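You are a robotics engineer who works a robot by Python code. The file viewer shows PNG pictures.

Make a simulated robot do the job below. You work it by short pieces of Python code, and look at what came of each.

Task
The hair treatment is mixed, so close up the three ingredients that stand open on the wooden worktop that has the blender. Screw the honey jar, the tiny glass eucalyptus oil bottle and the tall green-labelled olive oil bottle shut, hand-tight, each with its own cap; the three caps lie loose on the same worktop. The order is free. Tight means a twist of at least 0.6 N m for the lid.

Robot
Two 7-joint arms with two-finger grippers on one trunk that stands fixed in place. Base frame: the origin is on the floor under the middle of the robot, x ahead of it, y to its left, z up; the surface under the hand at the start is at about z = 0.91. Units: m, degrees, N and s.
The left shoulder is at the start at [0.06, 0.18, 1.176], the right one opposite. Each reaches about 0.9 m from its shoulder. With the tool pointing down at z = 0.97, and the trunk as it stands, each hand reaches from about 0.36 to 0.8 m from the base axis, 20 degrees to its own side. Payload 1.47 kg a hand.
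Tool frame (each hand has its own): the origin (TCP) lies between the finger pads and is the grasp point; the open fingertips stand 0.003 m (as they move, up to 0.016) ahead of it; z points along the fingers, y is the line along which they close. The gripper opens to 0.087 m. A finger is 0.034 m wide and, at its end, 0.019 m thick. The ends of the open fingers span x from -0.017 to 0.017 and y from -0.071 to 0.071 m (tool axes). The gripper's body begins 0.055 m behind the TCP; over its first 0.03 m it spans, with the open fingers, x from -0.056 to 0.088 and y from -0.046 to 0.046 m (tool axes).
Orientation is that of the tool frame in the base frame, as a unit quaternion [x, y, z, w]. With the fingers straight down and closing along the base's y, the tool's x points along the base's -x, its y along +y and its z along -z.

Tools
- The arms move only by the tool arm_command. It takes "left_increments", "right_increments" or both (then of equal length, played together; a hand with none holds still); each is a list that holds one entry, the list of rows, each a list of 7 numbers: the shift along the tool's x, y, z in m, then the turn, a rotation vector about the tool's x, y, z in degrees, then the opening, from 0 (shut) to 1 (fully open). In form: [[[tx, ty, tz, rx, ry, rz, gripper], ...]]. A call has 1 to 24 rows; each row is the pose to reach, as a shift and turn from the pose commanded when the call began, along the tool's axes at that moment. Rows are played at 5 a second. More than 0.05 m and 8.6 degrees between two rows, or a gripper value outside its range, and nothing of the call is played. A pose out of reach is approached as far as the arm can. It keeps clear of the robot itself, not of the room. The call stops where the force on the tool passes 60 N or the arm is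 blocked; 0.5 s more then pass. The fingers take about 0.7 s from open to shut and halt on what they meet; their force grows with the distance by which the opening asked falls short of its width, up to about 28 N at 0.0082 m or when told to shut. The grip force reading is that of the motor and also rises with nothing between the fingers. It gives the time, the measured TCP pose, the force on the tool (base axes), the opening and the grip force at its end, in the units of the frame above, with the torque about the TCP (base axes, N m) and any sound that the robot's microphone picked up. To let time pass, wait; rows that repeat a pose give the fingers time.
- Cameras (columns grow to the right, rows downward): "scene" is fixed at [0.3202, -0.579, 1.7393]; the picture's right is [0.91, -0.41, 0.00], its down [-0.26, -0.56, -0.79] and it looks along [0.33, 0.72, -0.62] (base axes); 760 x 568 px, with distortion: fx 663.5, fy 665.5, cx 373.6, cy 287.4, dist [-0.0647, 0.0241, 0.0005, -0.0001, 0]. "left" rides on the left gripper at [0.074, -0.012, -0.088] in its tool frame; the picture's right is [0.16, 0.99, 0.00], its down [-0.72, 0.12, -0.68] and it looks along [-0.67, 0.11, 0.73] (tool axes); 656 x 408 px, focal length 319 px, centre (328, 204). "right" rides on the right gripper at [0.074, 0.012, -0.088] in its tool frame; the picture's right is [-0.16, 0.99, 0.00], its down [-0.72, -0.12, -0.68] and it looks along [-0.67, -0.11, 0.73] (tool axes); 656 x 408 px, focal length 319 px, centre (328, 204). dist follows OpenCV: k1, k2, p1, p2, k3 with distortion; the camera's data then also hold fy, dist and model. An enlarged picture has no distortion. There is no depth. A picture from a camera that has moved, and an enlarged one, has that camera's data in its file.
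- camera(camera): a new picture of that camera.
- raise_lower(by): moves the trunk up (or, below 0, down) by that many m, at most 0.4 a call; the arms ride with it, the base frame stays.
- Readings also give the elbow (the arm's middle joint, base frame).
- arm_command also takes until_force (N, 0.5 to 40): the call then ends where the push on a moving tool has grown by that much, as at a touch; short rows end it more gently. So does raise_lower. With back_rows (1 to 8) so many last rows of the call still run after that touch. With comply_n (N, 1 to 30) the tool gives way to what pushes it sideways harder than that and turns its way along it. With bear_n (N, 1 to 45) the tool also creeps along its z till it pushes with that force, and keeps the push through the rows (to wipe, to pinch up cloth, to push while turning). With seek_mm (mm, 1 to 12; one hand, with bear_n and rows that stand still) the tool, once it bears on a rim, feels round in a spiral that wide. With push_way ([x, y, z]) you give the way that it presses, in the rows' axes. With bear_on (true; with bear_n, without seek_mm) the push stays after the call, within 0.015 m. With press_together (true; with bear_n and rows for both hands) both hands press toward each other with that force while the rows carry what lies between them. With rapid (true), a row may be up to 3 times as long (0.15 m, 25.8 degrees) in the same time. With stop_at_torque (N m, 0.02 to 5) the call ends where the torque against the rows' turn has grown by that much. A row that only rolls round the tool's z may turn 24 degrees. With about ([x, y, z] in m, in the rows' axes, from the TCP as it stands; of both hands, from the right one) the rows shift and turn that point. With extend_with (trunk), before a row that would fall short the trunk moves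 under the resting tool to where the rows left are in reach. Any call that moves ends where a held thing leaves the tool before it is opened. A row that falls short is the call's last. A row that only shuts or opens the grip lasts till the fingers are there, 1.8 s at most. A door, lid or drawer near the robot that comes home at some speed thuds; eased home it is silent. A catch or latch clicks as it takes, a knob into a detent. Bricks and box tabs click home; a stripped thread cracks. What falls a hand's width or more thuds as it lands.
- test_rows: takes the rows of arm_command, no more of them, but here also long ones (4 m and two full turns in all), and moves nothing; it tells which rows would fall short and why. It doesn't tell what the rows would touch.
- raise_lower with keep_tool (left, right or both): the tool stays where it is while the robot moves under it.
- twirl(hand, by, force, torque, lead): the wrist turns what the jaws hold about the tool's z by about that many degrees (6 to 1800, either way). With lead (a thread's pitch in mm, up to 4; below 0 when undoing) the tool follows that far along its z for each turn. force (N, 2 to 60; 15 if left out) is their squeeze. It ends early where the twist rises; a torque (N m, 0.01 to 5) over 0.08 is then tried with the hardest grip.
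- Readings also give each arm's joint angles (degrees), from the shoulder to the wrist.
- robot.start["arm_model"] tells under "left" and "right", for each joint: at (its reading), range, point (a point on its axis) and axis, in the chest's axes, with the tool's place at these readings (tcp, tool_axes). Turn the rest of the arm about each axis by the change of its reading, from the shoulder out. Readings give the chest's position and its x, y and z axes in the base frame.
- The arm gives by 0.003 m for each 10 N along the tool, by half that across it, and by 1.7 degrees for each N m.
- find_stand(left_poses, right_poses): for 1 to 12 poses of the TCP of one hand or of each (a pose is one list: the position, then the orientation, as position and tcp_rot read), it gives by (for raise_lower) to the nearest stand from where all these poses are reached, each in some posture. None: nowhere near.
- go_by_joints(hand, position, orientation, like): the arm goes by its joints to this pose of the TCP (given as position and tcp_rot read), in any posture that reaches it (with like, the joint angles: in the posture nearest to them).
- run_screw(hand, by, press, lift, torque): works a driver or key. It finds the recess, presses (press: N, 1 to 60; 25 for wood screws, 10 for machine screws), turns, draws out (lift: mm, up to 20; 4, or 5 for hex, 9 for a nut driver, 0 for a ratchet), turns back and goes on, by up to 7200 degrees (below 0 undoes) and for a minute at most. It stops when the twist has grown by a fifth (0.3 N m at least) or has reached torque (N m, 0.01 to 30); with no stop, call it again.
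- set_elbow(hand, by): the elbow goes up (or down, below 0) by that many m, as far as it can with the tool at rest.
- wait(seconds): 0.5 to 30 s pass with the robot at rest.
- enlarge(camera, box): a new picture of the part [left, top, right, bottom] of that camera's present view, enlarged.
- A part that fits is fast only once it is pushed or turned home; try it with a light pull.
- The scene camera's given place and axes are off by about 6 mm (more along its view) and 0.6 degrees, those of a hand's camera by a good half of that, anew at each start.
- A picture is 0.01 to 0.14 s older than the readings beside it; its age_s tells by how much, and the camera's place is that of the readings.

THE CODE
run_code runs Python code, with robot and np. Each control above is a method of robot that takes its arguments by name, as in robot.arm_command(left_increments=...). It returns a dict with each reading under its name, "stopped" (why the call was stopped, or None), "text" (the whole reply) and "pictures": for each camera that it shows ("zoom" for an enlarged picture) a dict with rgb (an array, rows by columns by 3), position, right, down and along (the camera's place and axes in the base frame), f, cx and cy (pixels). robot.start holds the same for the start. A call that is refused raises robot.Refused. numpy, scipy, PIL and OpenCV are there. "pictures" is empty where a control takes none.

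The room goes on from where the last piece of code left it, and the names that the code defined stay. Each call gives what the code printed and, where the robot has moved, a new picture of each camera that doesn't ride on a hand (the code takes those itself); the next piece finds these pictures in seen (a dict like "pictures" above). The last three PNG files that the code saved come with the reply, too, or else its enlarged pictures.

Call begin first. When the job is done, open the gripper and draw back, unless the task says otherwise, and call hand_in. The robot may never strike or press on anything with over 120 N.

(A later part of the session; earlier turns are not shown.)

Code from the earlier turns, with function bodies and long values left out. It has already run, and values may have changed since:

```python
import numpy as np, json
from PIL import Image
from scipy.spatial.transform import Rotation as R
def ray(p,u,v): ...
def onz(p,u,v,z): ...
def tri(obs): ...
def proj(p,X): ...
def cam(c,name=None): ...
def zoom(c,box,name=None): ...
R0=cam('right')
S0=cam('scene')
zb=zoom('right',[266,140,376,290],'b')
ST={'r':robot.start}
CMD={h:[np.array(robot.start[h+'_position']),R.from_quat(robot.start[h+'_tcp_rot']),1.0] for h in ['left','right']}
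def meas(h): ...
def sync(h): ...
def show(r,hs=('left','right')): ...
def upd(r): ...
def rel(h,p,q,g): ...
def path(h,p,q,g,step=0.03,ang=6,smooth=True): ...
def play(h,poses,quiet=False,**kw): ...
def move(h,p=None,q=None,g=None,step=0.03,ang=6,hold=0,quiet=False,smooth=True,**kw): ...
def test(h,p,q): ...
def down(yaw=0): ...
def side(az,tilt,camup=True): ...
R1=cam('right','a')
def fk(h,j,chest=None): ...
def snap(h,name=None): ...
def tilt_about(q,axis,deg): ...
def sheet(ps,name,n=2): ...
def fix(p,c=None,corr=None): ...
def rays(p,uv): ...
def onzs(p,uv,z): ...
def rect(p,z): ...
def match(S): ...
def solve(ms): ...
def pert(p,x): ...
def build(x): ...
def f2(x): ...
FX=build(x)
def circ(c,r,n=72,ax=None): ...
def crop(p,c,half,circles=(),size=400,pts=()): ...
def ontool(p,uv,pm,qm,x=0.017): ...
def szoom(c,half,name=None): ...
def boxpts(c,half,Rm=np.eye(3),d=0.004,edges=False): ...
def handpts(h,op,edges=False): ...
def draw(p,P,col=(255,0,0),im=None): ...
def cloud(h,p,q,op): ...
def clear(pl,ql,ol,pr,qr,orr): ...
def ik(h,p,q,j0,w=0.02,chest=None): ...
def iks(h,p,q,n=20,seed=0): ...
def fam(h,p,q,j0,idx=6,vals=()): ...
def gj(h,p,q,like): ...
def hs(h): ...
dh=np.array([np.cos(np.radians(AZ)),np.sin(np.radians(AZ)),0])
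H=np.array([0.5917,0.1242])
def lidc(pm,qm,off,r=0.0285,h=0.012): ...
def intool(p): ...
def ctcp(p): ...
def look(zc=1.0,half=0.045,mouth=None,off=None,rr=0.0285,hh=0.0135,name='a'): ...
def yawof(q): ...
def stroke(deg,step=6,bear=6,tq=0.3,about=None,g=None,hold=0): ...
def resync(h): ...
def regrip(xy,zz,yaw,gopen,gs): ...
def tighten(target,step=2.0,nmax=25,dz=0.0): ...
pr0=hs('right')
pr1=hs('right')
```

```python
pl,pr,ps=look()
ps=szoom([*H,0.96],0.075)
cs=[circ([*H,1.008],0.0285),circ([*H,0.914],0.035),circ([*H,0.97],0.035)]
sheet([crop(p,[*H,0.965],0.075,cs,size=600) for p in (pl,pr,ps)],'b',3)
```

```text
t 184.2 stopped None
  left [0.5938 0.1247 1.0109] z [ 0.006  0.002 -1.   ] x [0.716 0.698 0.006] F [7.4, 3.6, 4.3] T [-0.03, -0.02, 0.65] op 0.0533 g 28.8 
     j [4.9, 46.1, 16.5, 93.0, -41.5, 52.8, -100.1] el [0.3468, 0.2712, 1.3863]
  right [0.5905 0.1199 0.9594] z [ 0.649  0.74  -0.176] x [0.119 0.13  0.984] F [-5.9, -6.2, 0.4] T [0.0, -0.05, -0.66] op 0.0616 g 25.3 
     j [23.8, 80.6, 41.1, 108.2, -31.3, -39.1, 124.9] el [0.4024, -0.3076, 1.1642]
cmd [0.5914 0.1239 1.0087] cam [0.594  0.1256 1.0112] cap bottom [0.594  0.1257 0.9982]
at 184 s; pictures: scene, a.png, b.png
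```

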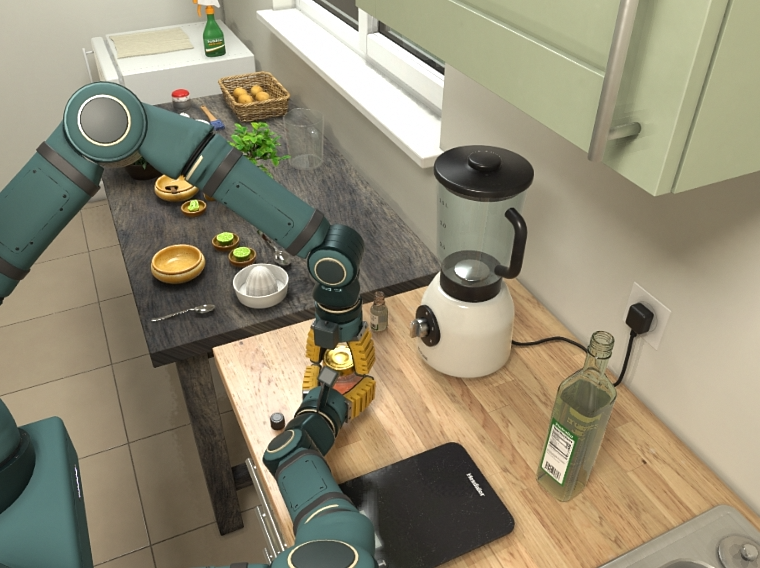

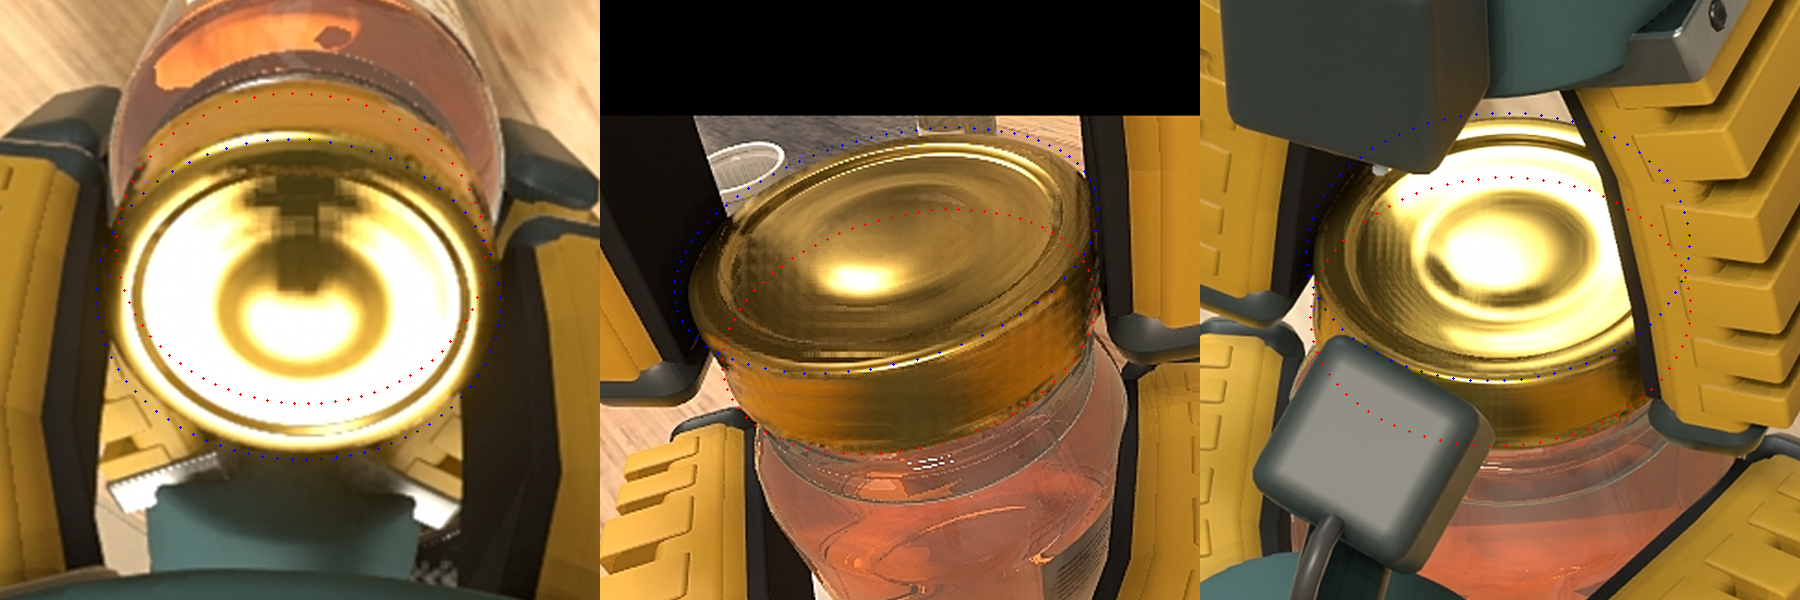

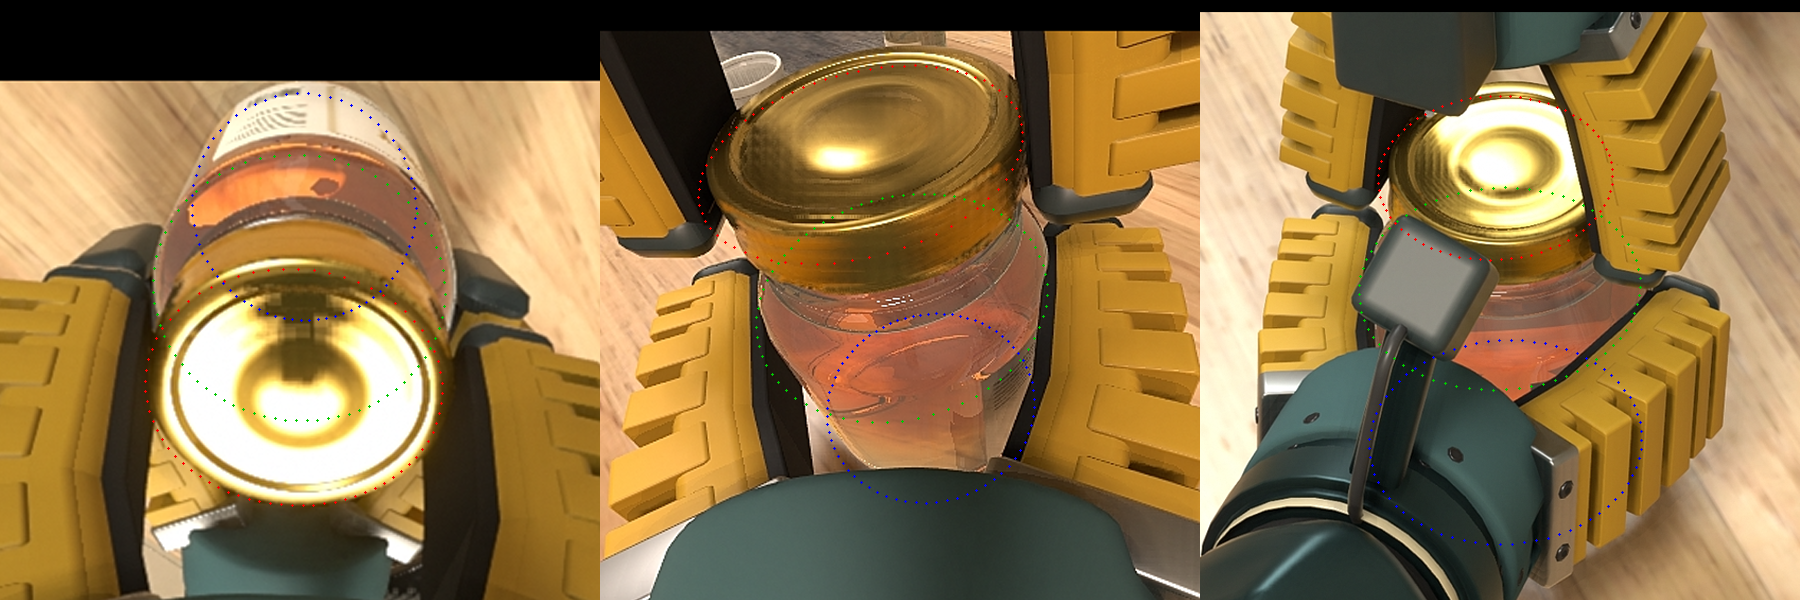

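```python
p_,q_,_=CMD['left']
play('left',[(p_,q_,g) for g in (0.56,0.60,0.64,0.70,0.70)],quiet=True)
move('left',p_+[0,0,0.05],step=0.01,quiet=True)
p_,q_,_=CMD['right']
play('right',[(p_,q_,g) for g in (0.62,0.66,0.70,0.70,0.74,0.74,0.78,0.78,0.84,0.9,0.9)],quiet=True)
pl=resync('left');pr=resync('right');ps=szoom([*H,0.96],0.075);show(ST['r'])
sheet([crop(p,[*H,0.965],0.075,cs,size=600) for p in (pl,pr,ps)],'b',3)
```

```text
t 193.3 stopped None
  left [0.5917 0.1235 1.0589] z [ 0.001  0.003 -1.   ] x [0.732 0.681 0.003] F [-0.1, -0.1, -0.7] T [-0.01, -0.04, 0.0] op 0.062 g 3.7 
     j [4.5, 41.9, 18.7, 92.3, -39.0, 57.9, -102.8] el [0.3292, 0.2719, 1.4045]
  right [0.592  0.1236 0.9596] z [ 0.638  0.75  -0.176] x [0.118 0.131 0.984] F [0.5, -0.1, -0.4] T [0.0, -0.04, 0.01] op 0.0794 g 1.7 
     j [23.8, 80.9, 41.5, 107.4, -32.3, -37.4, 125.5] el [0.4034, -0.3075, 1.1605]
at 193 s; pictures: scene, b.png
```

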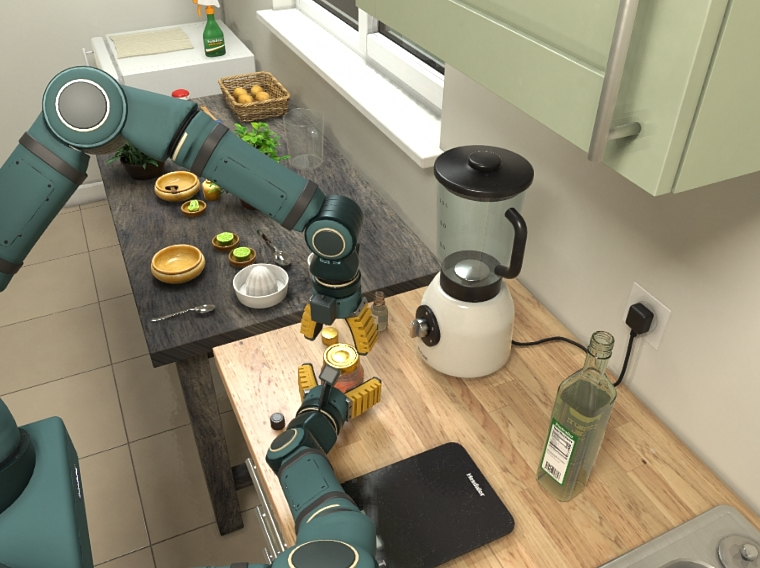

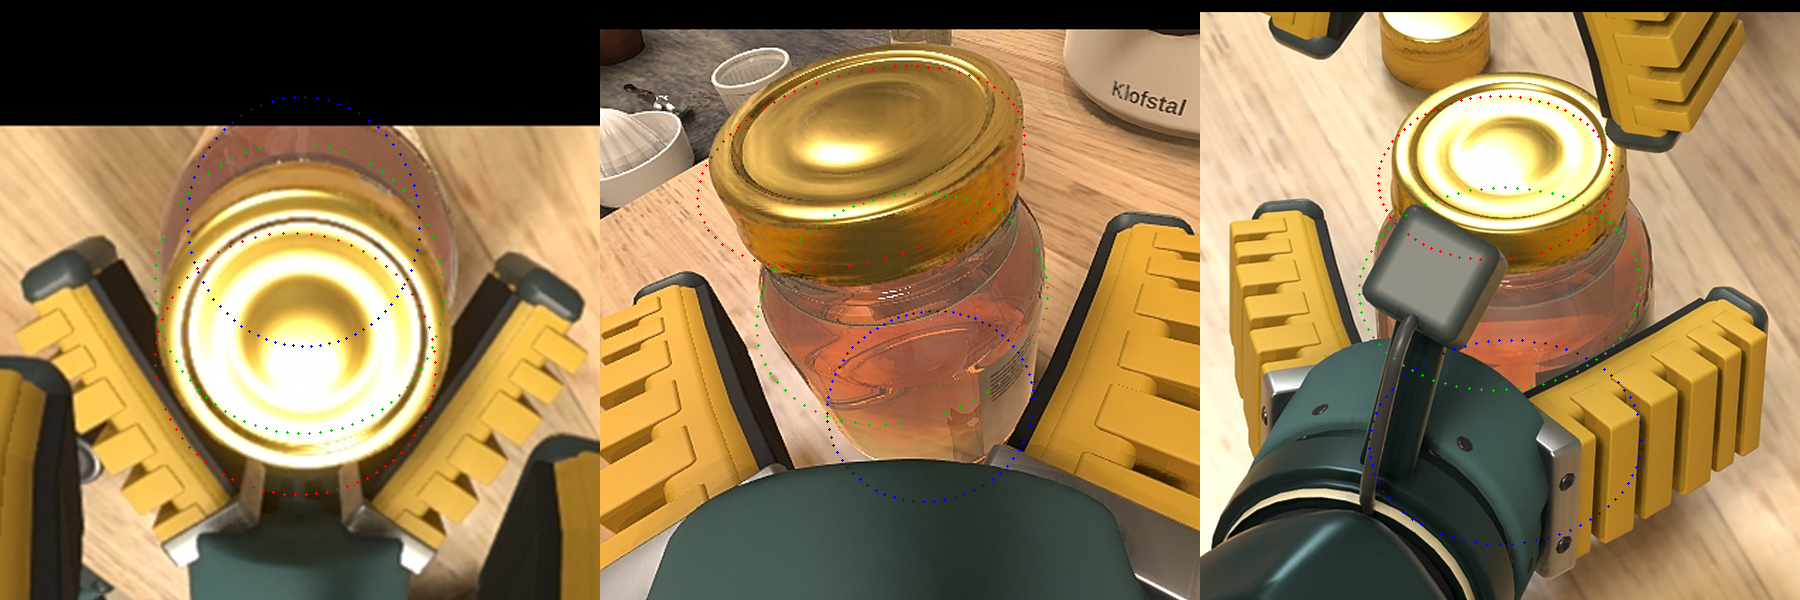

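```python
p_,q_,_=CMD['right'];p_=p_+np.array([0.0005,-0.0005,0])
play('right',[(p_,q_,g) for g in (0.84,0.79,0.75,0.72,0.69,0.65,0.6,0.5,0.5,0.5)])
H2=H+0.0085*dh[:2]+[0.0004,-0.0004]
move('left',[*H2,1.045],down(-88),quiet=True,hold=1)
pl=resync('left');pr=hs('right');ps=szoom([*H2,0.98],0.06)
cs=[circ([*H2,1.008],0.028),circ([*H2,1.0083],0.0232),circ([*H2,0.9945],0.0285)]
sheet([crop(p,[*H2,1.0],0.045,cs,size=600) for p in (pl,pr,ps)],'b',3);print(H2,CMD['left'][0])
```

```text
t 196.1 stopped None
  right [0.5918 0.1227 0.96  ] z [ 0.639  0.749 -0.174] x [0.117 0.129 0.985] F [0.2, -0.4, -0.3] T [-0.01, 0.0, 0.01] op 0.0614 g 28.3 
     j [23.9, 80.9, 41.5, 107.4, -32.4, -37.3, 125.6] el [0.4034, -0.3075, 1.1605]
[0.5976 0.1303] [0.5968 0.1297 1.0451]
at 200 s; pictures: scene, b.png
```

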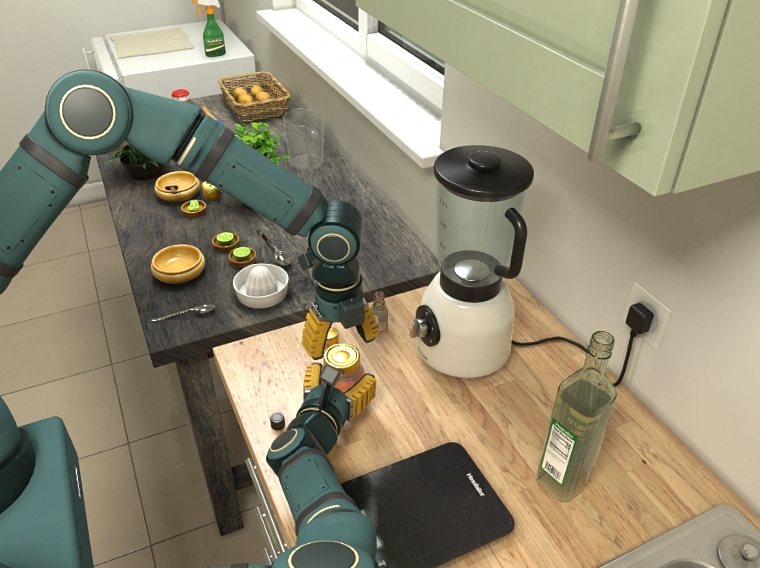

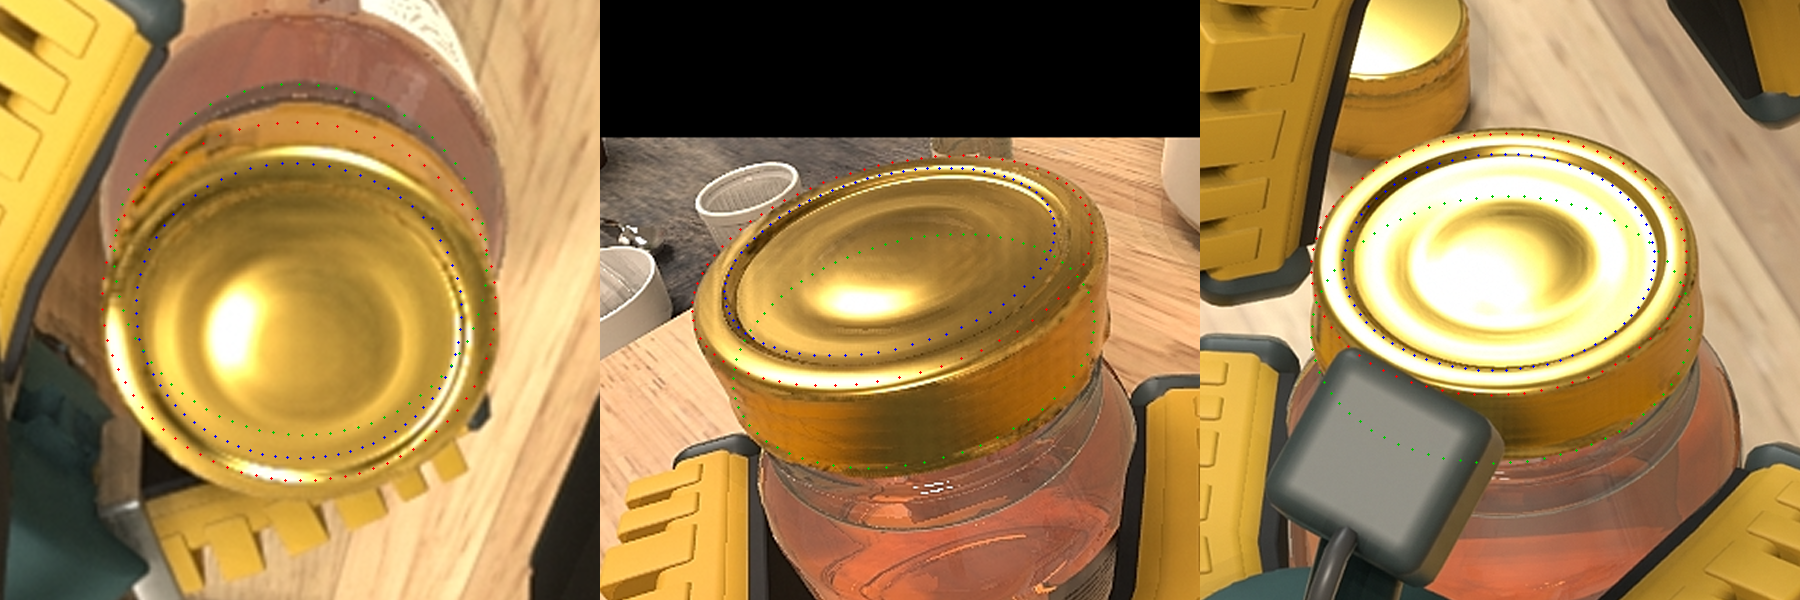

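```python
H2=H2+[0.0005,-0.0018]
tgt=np.array([*H2,1.0105])
move('left',tgt,down(-88),step=0.008,hold=1,quiet=True)
play('left',[(tgt,down(-88),g) for g in (0.62,0.55,0.3,0.3,0.3)])
r=move('left',tgt-[0,0,0.004],step=0.0015,hold=2,smooth=False)
pr0=hs('right')
r=tighten(0.86,step=2,nmax=8,dz=0.00005)
pr1=hs('right');sheet([pr0,pr1],'a')
```

```text
t 203.3 stopped None
  left [0.5975 0.1304 1.0111] z [-0.007  0.001 -1.   ] x [-0.037  0.999  0.002] F [-4.2, 0.9, 0.1] T [-0.01, 0.04, -0.05] op 0.0534 g 27.2 
     j [-1.4, 45.6, 6.8, 91.6, -32.8, 50.7, -58.7] el [0.3459, 0.2492, 1.3945]
t 204.4 stopped None
  left [0.5973 0.1304 1.0107] z [-0.003 -0.    -1.   ] x [-0.037  0.999  0.   ] F [-1.8, 0.4, 8.2] T [0.0, 0.01, -0.03] op 0.0541 g 27.9 
     j [-1.4, 45.6, 6.7, 91.8, -32.9, 50.3, -58.6] el [0.3459, 0.2492, 1.3945]
0 yaw -88.9 Tl [0.01, 0.05, 0.42] Tr [-0.03, 0.05, -0.34] F [-1.0, 0.5, 8.7] op 0.0544 0.0608  []
1 yaw -90.6 Tl [0.02, 0.1, 0.52] Tr [0.01, 0.02, -0.45] F [-1.8, 1.3, 8.5] op 0.0544 0.0603  []
2 yaw -92.8 Tl [-0.08, 0.02, 0.59] Tr [-0.01, -0.01, -0.59] F [-1.4, 1.0, 7.1] op 0.0544 0.0593  []
3 yaw -94.5 Tl [-0.05, 0.07, 0.64] Tr [-0.02, 0.01, -0.62] F [0.7, 4.1, 7.5] op 0.0544 0.0592  []
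4 yaw -96.2 Tl [-0.05, -0.03, 0.73] Tr [0.01, -0.07, -0.67] F [3.0, 3.3, 7.3] op 0.0548 0.0598  []
5 yaw -98.0 Tl [-0.06, 0.02, 0.75] Tr [0.04, -0.01, -0.69] F [3.2, 3.9, 6.9] op 0.0548 0.0598  []
6 yaw -100.0 Tl [-0.03, -0.02, 0.82] Tr [0.03, 0.0, -0.69] F [4.0, 2.0, 6.0] op 0.0548 0.0598  []
7 yaw -102.2 Tl [0.0, -0.02, 0.73] Tr [-0.01, -0.02, -0.7] F [4.6, 4.0, 6.7] op 0.0548 0.0598  []
at 211 s; pictures: scene, a.png
```

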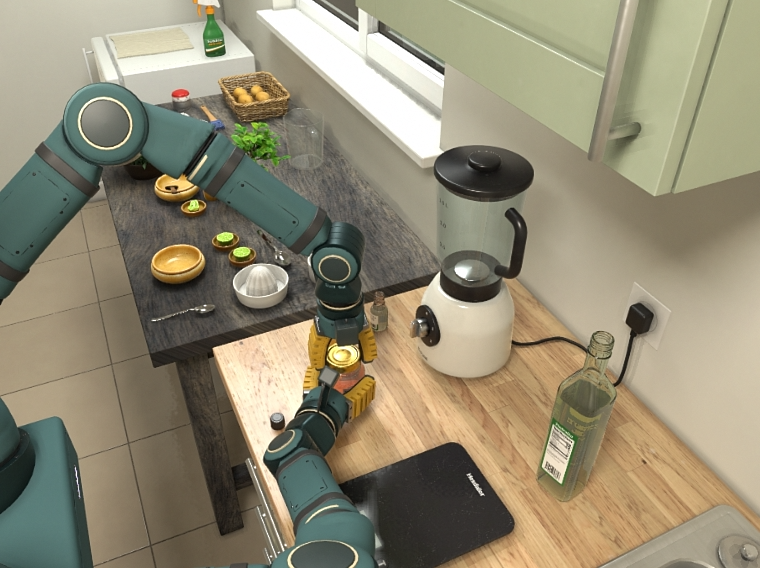

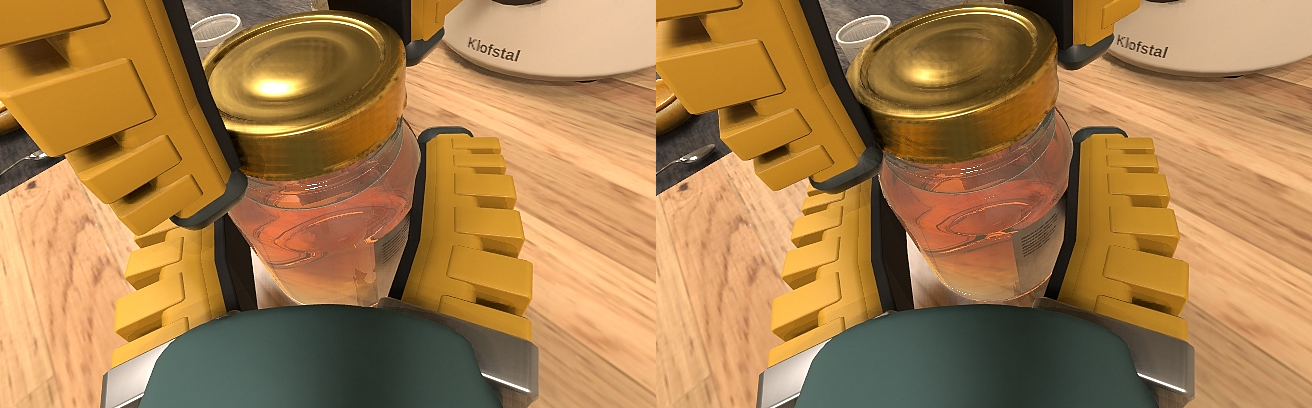

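```python
p_,q_,_=CMD['left'];p_=p_+[0,0,0.004]
play('left',[(p_,q_,g) for g in (0.54,0.58,0.62,0.66,0.70,0.70)],quiet=True)
move('left',p_+[0,0,0.06],step=0.01,quiet=True)
p_,q_,_=CMD['right']
play('right',[(p_,q_,g) for g in (0.60,0.64,0.68,0.68,0.72,0.72,0.76,0.76,0.82,0.9,1,1)],quiet=True)
move('right',p_-0.06*dh+[0,0,0.01],step=0.012,quiet=True)
move('right',p_-0.10*dh+[0.03,-0.03,0.10],quiet=True)
pl=resync('left');pr=resync('right');show(ST['r'])
move('left',[0.55,0.2,1.13],down(-110),quiet=True);pl2=hs('left')
ps=szoom([*H,0.96],0.075)
H2=H+0.014*dh[:2]
cs=[circ([*H2,1.008],0.028),circ([*H2,0.914],0.035)]
sheet([crop(p,[*H,0.965],0.075,cs,size=600) for p in (pl2,pr,ps,FX[2],FX[8],FX[14])],'b',3)
```

```text
t 223.5 stopped None
  left [0.5985 0.1295 1.0702] z [-0.005  0.003 -1.   ] x [0.236 0.972 0.002] F [0.3, -1.2, 0.6] T [-0.01, -0.02, 0.0] op 0.0623 g 3.8 
     j [0.0, 40.8, 12.1, 89.9, -33.1, 58.5, -74.5] el [0.3252, 0.2573, 1.4126]
  right [0.5575 0.0164 1.0596] z [ 0.638  0.75  -0.175] x [0.114 0.132 0.985] F [0.1, 0.5, 0.1] T [-0.03, -0.01, 0.01] op 0.087 g 0.0 
     j [39.0, 61.2, 49.3, 125.6, -31.4, -32.1, 129.7] el [0.3336, -0.4094, 1.2579]
at 226 s; pictures: scene, b.png
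```

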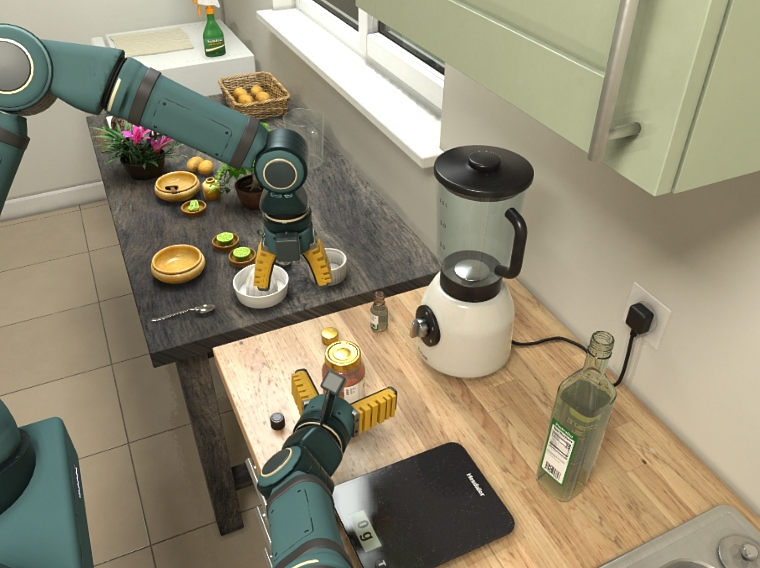

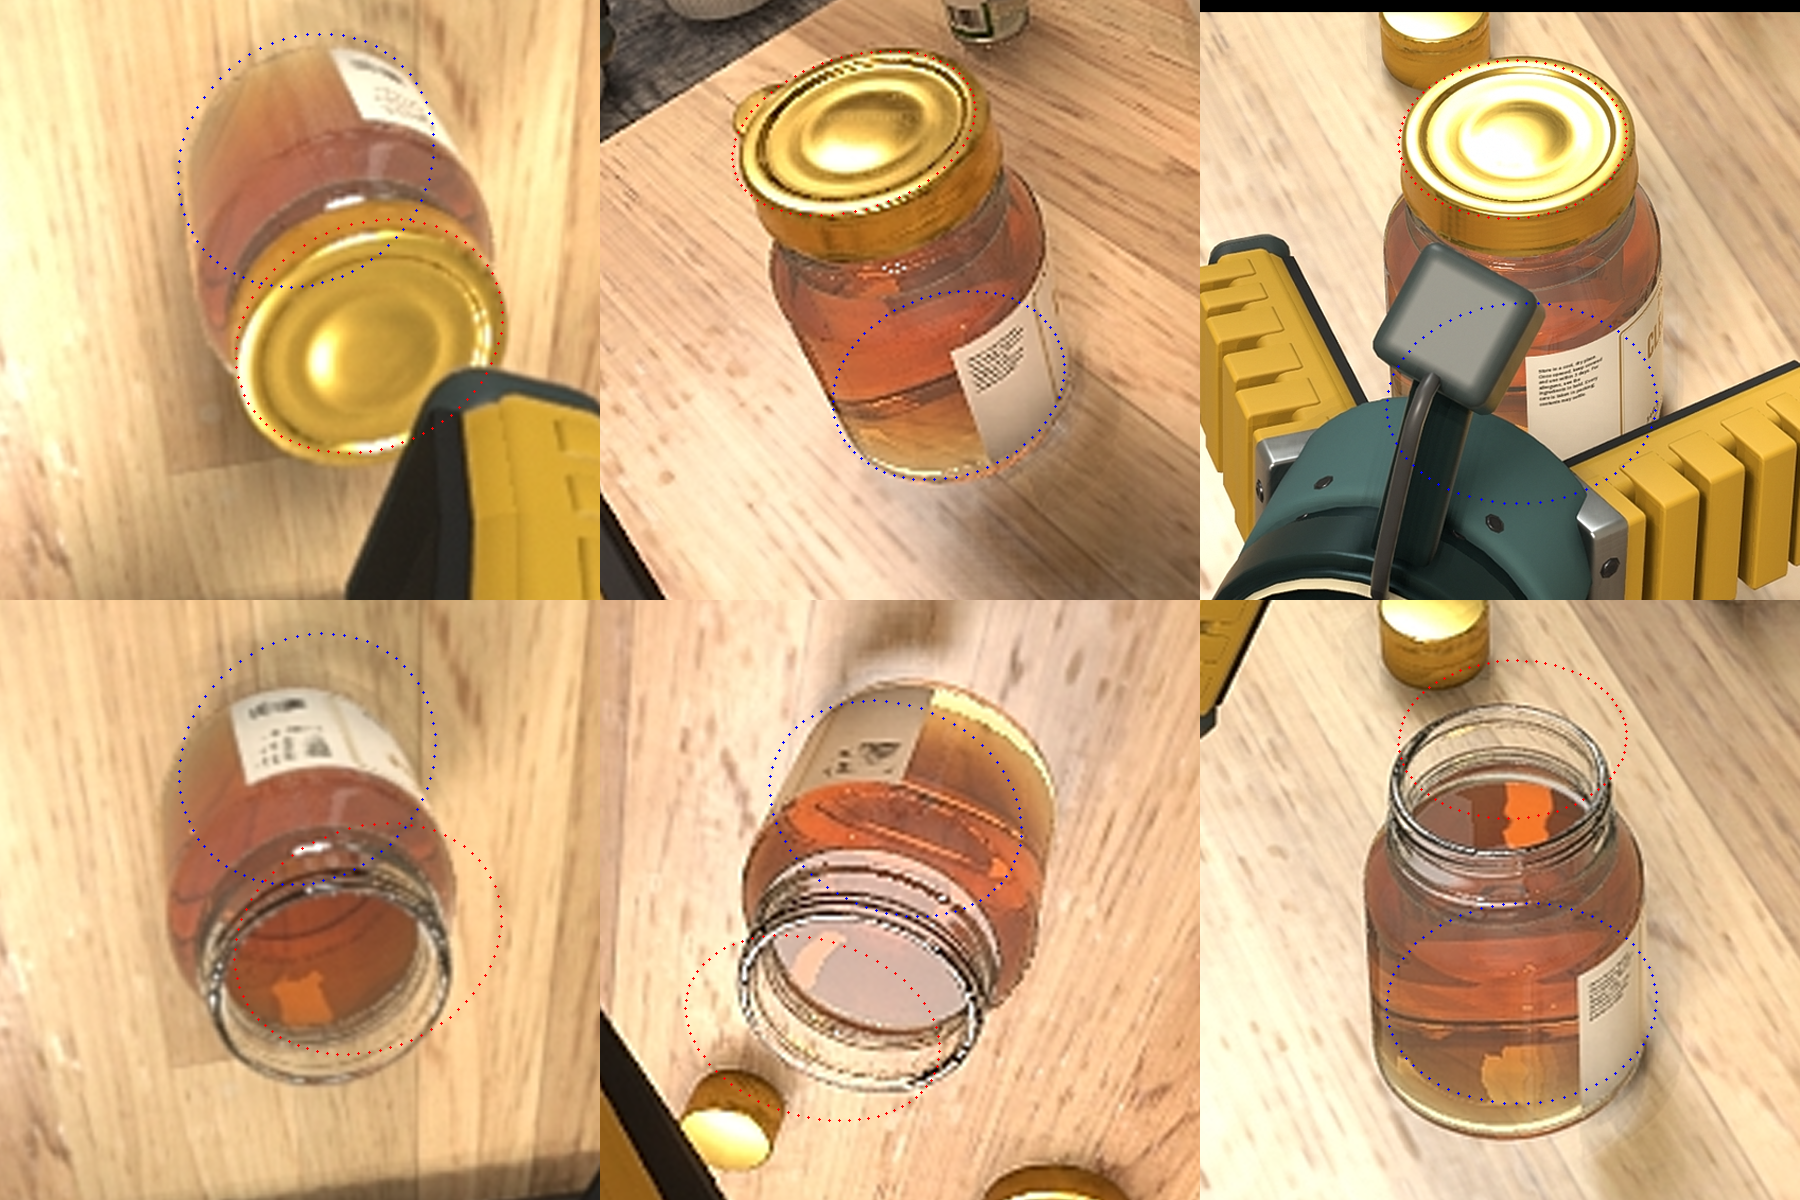

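```python
H3=H2+[0.0013,-0.0012]
move('left',[*H3,1.05],down(-120),quiet=True,hold=1);pl=resync('left')
a=crop(pl,[*H3,1.0],0.045,[circ([*H3,1.008],0.028),circ([*H3,1.0075],0.0232)],size=600)
tgt=np.array([*H3,1.0095])
move('left',tgt,down(-120),step=0.008,hold=1,quiet=True)
play('left',[(tgt,down(-120),g) for g in (0.64,0.6,0.55,0.3,0.3,0.3)])
r=move('left',tgt+[0,0,0.008],step=0.002,hold=2)
r=move('left',[0.5925,0.125,1.0175],down(-89),step=0.004,ang=4,hold=1)
r=move('left',[0.5925,0.125,1.005],step=0.0012,until_force=4)
p_,q_,_=CMD['left']
play('left',[(p_,q_,g) for g in (0.54,0.58,0.62,0.66,0.72,0.72)],quiet=True)
move('left',p_+[0,0,0.09],step=0.015,quiet=True);pl=resync('left')
ps=szoom([*H,0.96],0.075)
sheet([a,crop(ps,[*H,0.965],0.075,[],size=600),crop(hs('right'),[*H,0.965],0.075,[],size=600)],'b',3)
```

```text
t 231.3 stopped None
  left [0.6017 0.1328 1.0076] z [ 0.002  0.004 -1.   ] x [0.498 0.867 0.004] F [0.0, -0.7, -0.4] T [0.02, -0.04, 0.0] op 0.0539 g 25.2 
     j [3.0, 46.3, 12.7, 91.2, -38.3, 52.2, -87.6] el [0.3473, 0.2637, 1.3837]
t 233.2 stopped None
  left [0.6023 0.1334 1.0166] z [ 0.002  0.004 -1.   ] x [0.498 0.867 0.004] F [-1.2, 0.3, -5.2] T [0.01, 0.0, 0.01] op 0.0535 g 23.6 
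     j [3.0, 45.7, 13.0, 90.8, -37.9, 53.2, -88.0] el [0.345, 0.2622, 1.3864]
t 235.6 stopped None
  left [0.5919 0.1244 1.0174] z [ 0.003  0.003 -1.   ] x [-0.014  1.     0.003] F [0.1, 0.0, -0.5] T [0.0, -0.03, 0.02] op 0.0863 g 0.0 
     j [-2.5, 44.3, 6.3, 93.3, -32.5, 50.0, -59.2] el [0.3411, 0.2439, 1.4001]
  !! stopped in row 4 (left hand): the force on the tool changed by as much as was asked; the commanded pose now lies on the row's line, as far along as the tool got err 0.0134 0.2
t 237.1 stopped stopped in row 4 (left hand): the force on the tool changed by as much as was asked; the commanded pose now lies on the row's line, as far along as the tool got
  left [0.5929 0.1237 1.0183] z [ 0.  0. -1.] x [-0.014  1.     0.   ] F [0.4, 0.0, 1.9] T [0.06, 0.09, -0.02] op 0.0424 g 30.2 
     j [-2.5, 44.2, 6.4, 93.1, -32.5, 50.4, -59.4] el [0.3411, 0.2439, 1.4001]
at 242 s; pictures: scene, b.png
```

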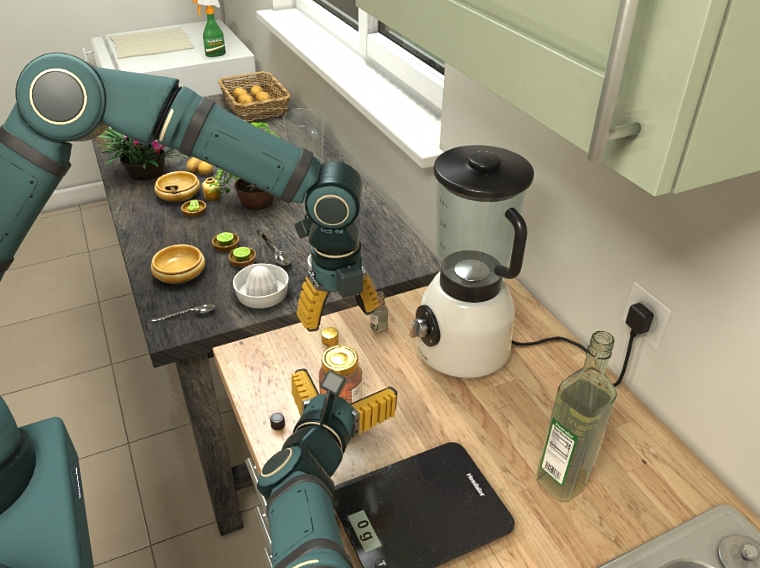

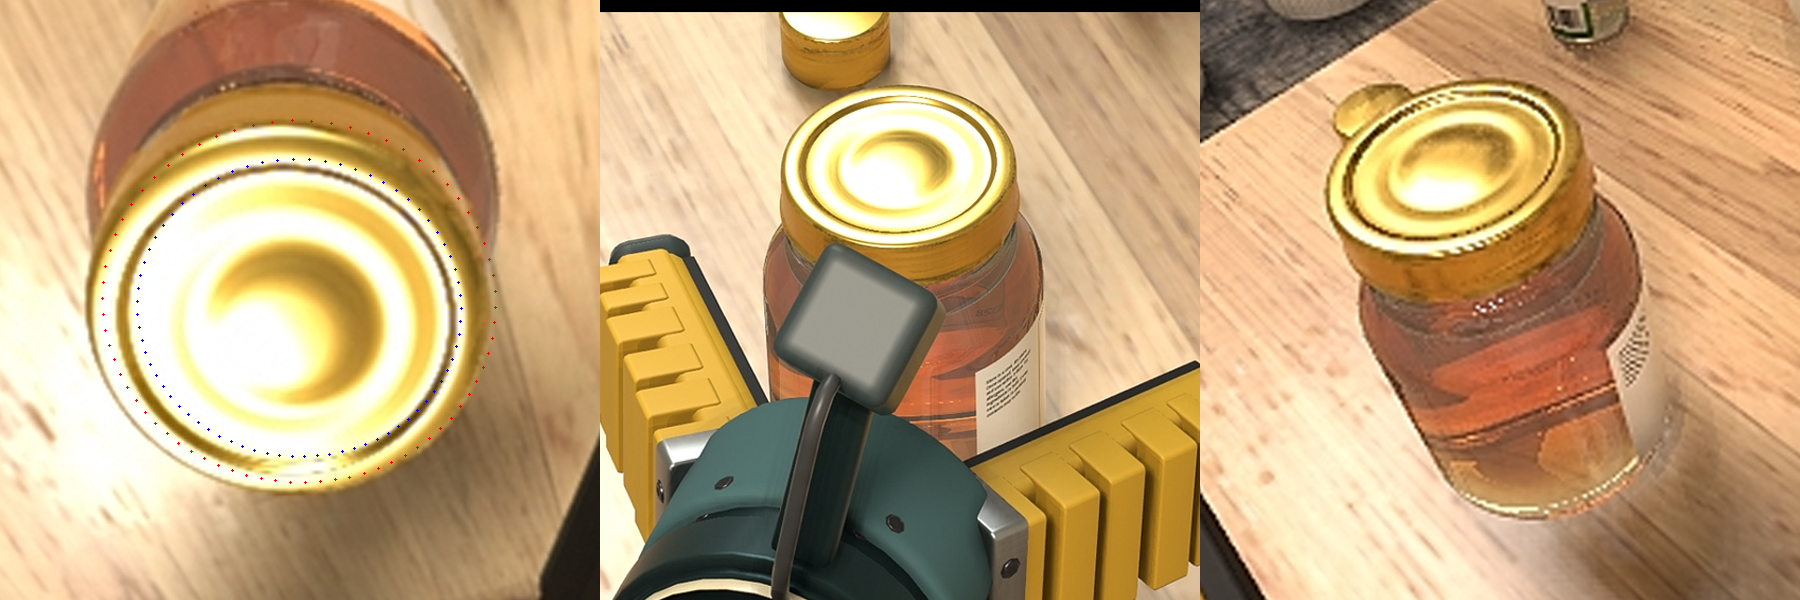

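```python
LOG=[]
def upd(r):
    d=dict(ST['r']);d.update({k:v for k,v in r.items() if k!='pictures'});ST['r']=d;LOG.append(r['text'])
    ex=[l for l in r['text'].split('\n') if not l.startswith(('left_','right_','time','chest','trunk','left joints allow','right joints allow','stopped in row'))]
    if ex: print('   >>',ex)
    return r
move('left',[0.50,0.26,1.12],down(-90),quiet=True)
move('right',[0.60,-0.10,1.12],side(25,5),quiet=True)
r=move('right',[0.66,-0.19,1.13],side(10,0))
pr=resync('right');O=np.array([0.815,-0.160])
ps=szoom([*O,1.05],0.17)
def sq(c,half,ang,rad=0.012,n=12):
    P=[]
    for k in range(4):
        a=np.radians(45+90*k);cc=(half-rad)*np.sqrt(2)*np.array([np.cos(a),np.sin(a)])
        arc=[cc+rad*np.array([np.cos(t),np.sin(t)]) for t in np.radians(np.linspace(90*k,90*k+90,6))]
        if P: P+=list(np.linspace(P[-1],arc[0],n))
        P+=arc
    P+=list(np.linspace(P[-1],P[0],n));P=np.array(P)
    return np.array(c)+R.from_euler('z',ang,degrees=True).apply(np.c_[P,np.zeros(len(P))])
cs=[sq([*O,0.912],0.029,15),sq([*O,1.11],0.029,15),circ([*O,1.202],0.013,30)]
sheet([crop(p,[*O,1.05],0.17,cs,size=800) for p in (pr,ps,fix(zb,'right'),fix(R0,'right'))],'a',2)
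```

```text
t 247.7 stopped None
  right [ 0.6594 -0.1902  1.1287] z [ 0.985  0.173 -0.003] x [0.002 0.004 1.   ] F [0.0, -0.2, -0.8] T [0.0, -0.03, 0.02] op 0.087 g 0.1 
     j [48.8, 51.4, 51.5, 120.2, -16.7, -53.9, 129.9] el [0.2817, -0.4458, 1.3001]
at 248 s; pictures: scene, a.png
```

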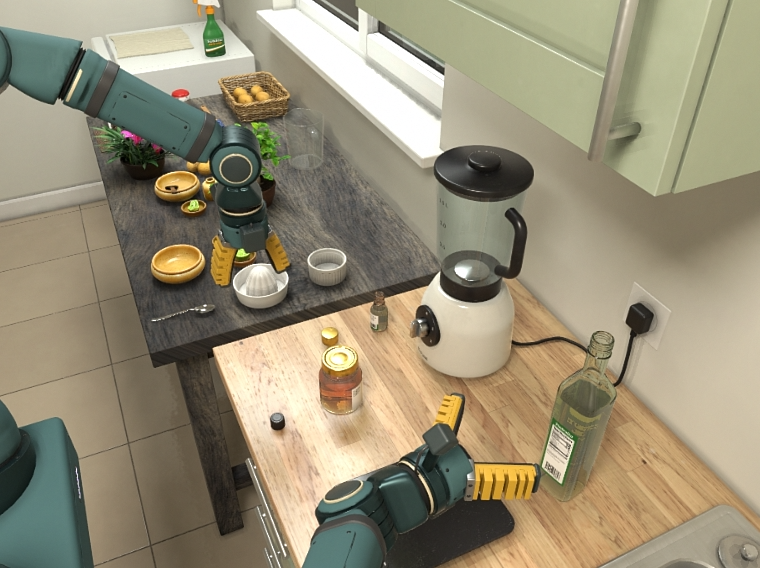

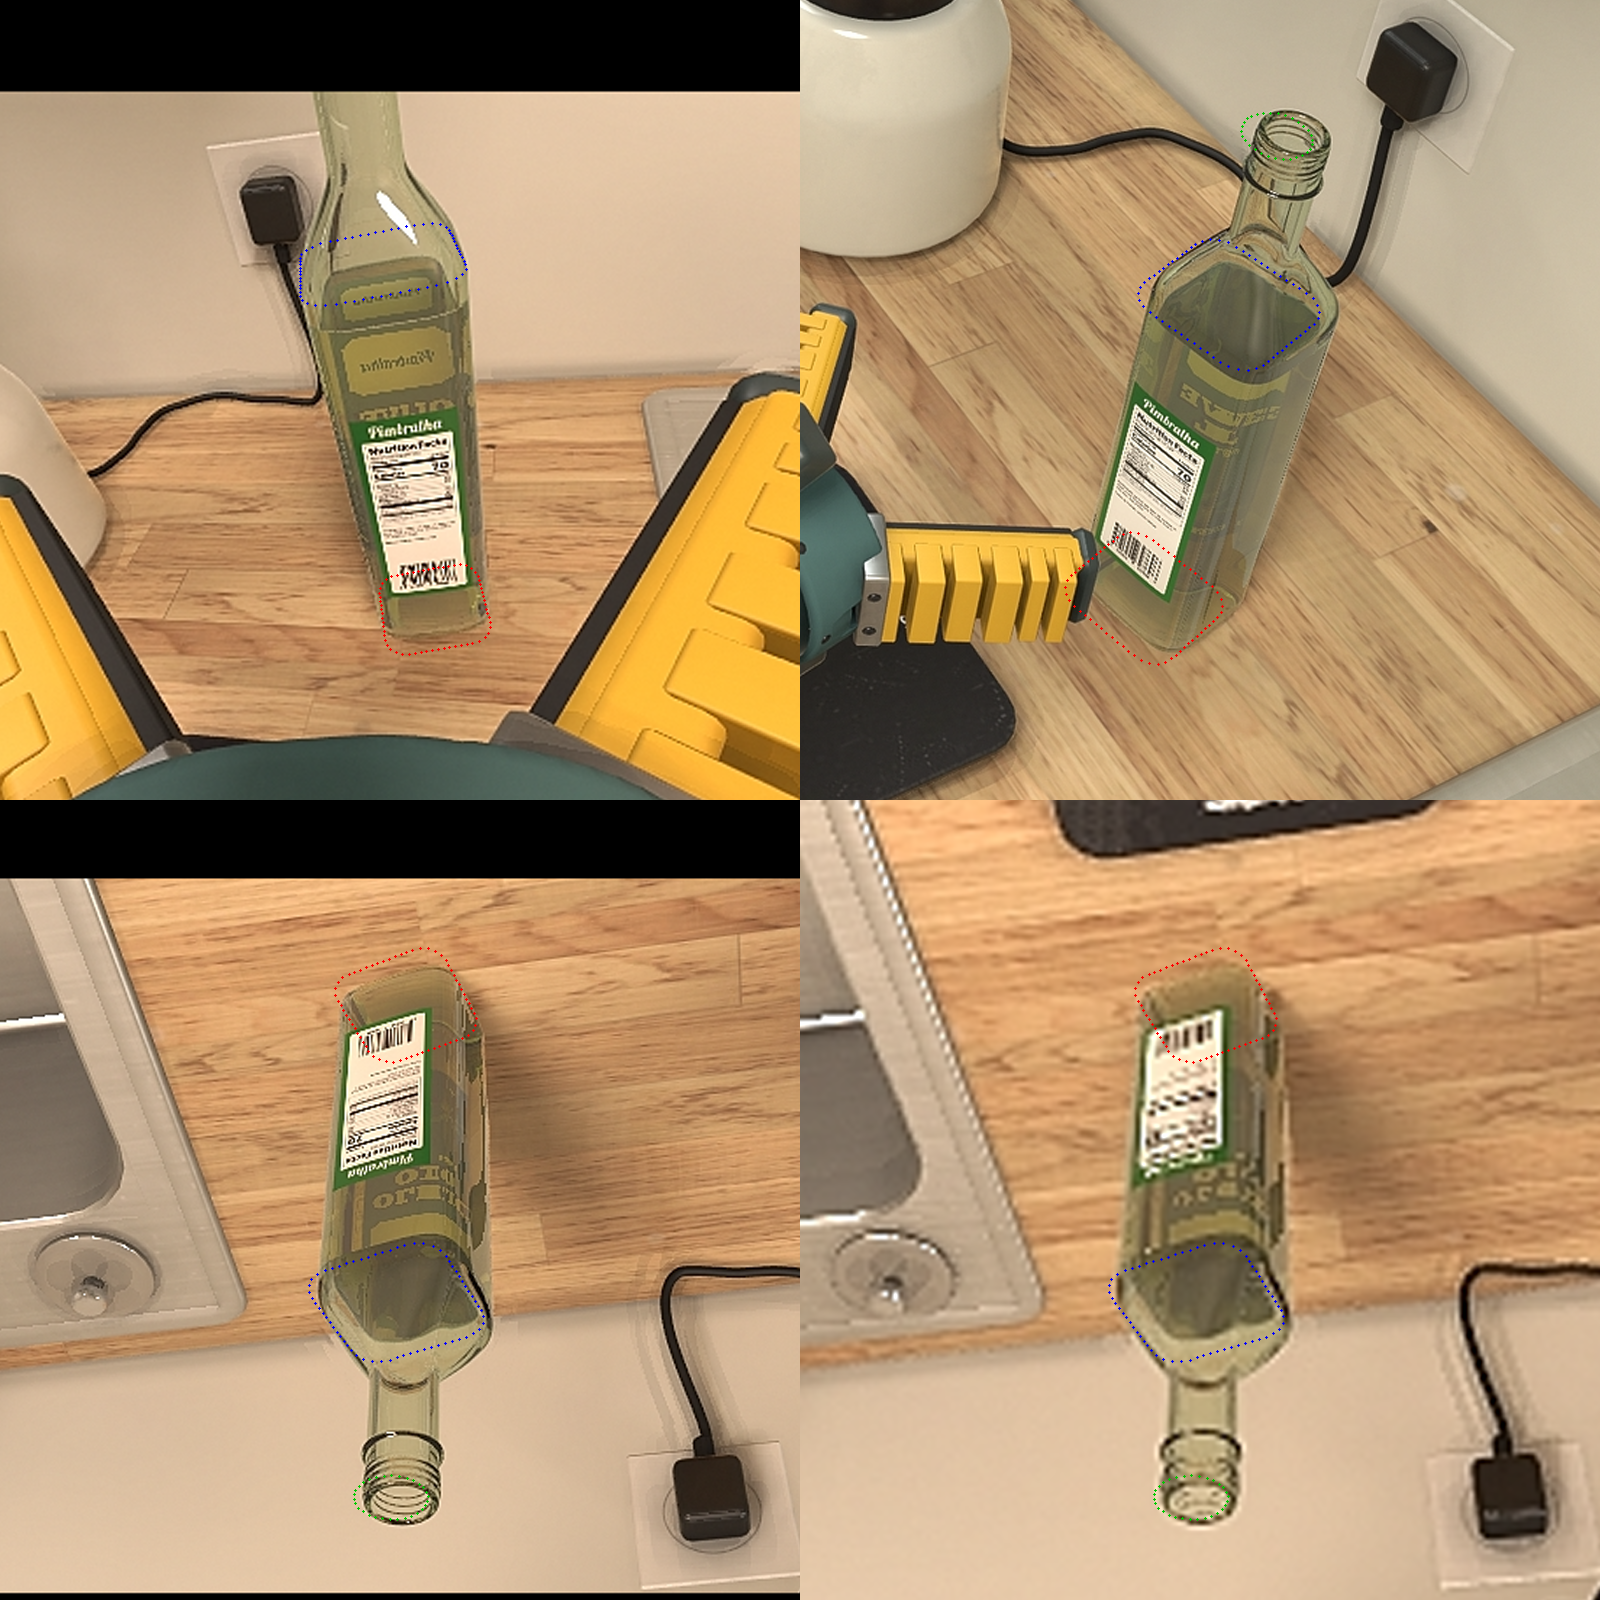

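```python
def unc(p,c,half,size,xy):
    c=np.array(c);u=proj(p,c)[0];h=half*p['f']/((c-p['position'])@p['along']);k=size/(2*h)
    return (p,xy[0]/k+u[0]-h,xy[1]/k+u[1]-h)
U=lambda p,xy: unc(p,[*O,1.05],0.17,800,xy)
zbf=fix(zb,'right')
A1=tri([U(pr,(349,422)),U(ps,(340,383)),U(zbf,(429,368))]);A2=tri([U(pr,(456,408)),U(ps,(419,444)),U(zbf,(332,390))])
B1=tri([U(pr,(385,598)),U(ps,(293,540)),U(zbf,(431,208))]);B2=tri([U(pr,(470,585)),U(ps,(372,602)),U(zbf,(346,224))])
M_=tri([U(ps,(494,133)),U(zbf,(401,701))])
for v in (A1,A2,B1,B2,M_): print(v)
d=(A1[0]-A2[0]+B1[0]-B2[0])/2;ang=np.degrees(np.arctan2(d[1],d[0]))-90;print(ang)
O=M_[0][:2]
cs=[sq([*O,0.914],0.028,ang),sq([*O,1.10],0.028,ang),circ(M_[0],0.013,30),circ([*O,1.15],0.013,30)]
sheet([crop(p,[*O,1.05],0.17,cs,size=700) for p in (pr,ps,zbf)],'a',3)
```

```text
(array([ 0.7948, -0.1435,  1.054 ]), [0.0011, 0.0006, 0.0006])
(array([ 0.8022, -0.1857,  1.0543]), [0.0006, 0.0016, 0.0013])
(array([ 0.7917, -0.1429,  0.9473]), [0.0012, 0.0006, 0.0007])
(array([ 0.8023, -0.1847,  0.9442]), [0.0016, 0.0028, 0.0041])
(array([ 0.826 , -0.1582,  1.1967]), [0.0007, 0.0007])
12.107565495290828
at 248 s; pictures: none, as the robot has not moved
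```

```python
O=np.array([0.8257,-0.1584]);OA=12
Sf=fix(S0);R1f=fix(R1,'right')
print('handle top',tri([(Sf,512,213),(R1f,472,46)]))
print('base edge',[onz(Sf,*uv,0.92) for uv in [(420,352),(440,372),(470,378),(500,368),(512,350)]])
print('scale',[onz(Sf,*uv,0.925) for uv in [(331,487),(455,442),(463,445),(515,522),(510,532)]])
print('scale h',tri([(FX[7],178,97),(FX[9],194,556-408),(FX[10],958-656,636-408),(FX[11],329,1079-816),(FX[1],937-656,243)]))
do=np.array([np.cos(np.radians(OA)),np.sin(np.radians(OA)),0])
j=np.array(ST['r']['right_joint angles'])
for xy,az in [(O,12),((0.77,-0.09),12),((0.765,-0.01),12),((0.71,0.018),18),((0.605,0.018),30)]:
    q=side(az,0);p=np.array([*xy,1.07])-0.008*q.as_matrix()[:,2];j,e=ik('right',p,q,j);print(j.round(0),round(e,2),fk('right',j)[2][3])
qo=side(OA,0)
r=move('right',np.array([*O,1.07])-0.085*do,qo,step=0.02,hold=1)
pr=resync('right')
cs=np.vstack([sq([*O,0.914],0.028,OA),sq([*O,1.10],0.028,OA),sq([*O,1.0],0.028,OA)])
Image.fromarray(draw(pr,cs)).resize((1312,816)).save('b.png')
```

```text
handle top (array([0.8285, 0.0469, 1.2465]), [0.0102, 0.0102])
base edge [array([0.7621, 0.1659, 0.92  ]), array([0.77  , 0.1076, 0.92  ]), array([0.8096, 0.0735, 0.92  ]), array([0.8696, 0.0722, 0.92  ]), array([0.9145, 0.1013, 0.92  ])]
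scale [array([ 0.5107, -0.0335,  0.925 ]), array([ 0.7144, -0.0377,  0.925 ]), array([ 0.7226, -0.0479,  0.925 ]), array([ 0.7194, -0.1933,  0.925 ]), array([ 0.7045, -0.2033,  0.925 ])]
scale h (array([ 0.715 , -0.0392,  0.9311]), [0.0043, 0.0024, 0.0021, 0.0074, 0.0026])
[ 30.  69.  41.  82. -26. -39. 140.] 0.0 [ 0.3747 -0.3626  1.2215]
[ 27.  66.  40.  96. -17. -52. 132.] 0.0 [ 0.3788 -0.349   1.2404]
[ 19.  71.  41.  94. -10. -57. 126.] 0.0 [ 0.4026 -0.2986  1.2303]
[ 20.  69.  42. 104. -13. -60. 126.] 0.0 [ 0.3969 -0.3097  1.2395]
[ 28.  63.  42. 124. -23. -61. 129.] 0.0 [ 0.3702 -0.358   1.2558]
t 250.1 stopped None
  right [ 0.7411 -0.1769  1.0702] z [0.98  0.201 0.005] x [-0.004 -0.007  1.   ] F [0.8, 0.7, -0.7] T [0.02, 0.04, -0.01] op 0.087 g 0.0 
     j [41.7, 65.3, 47.4, 100.3, -25.2, -46.2, 132.0] el [0.3316, -0.4189, 1.2273]
at 251 s; pictures: scene, b.png
```

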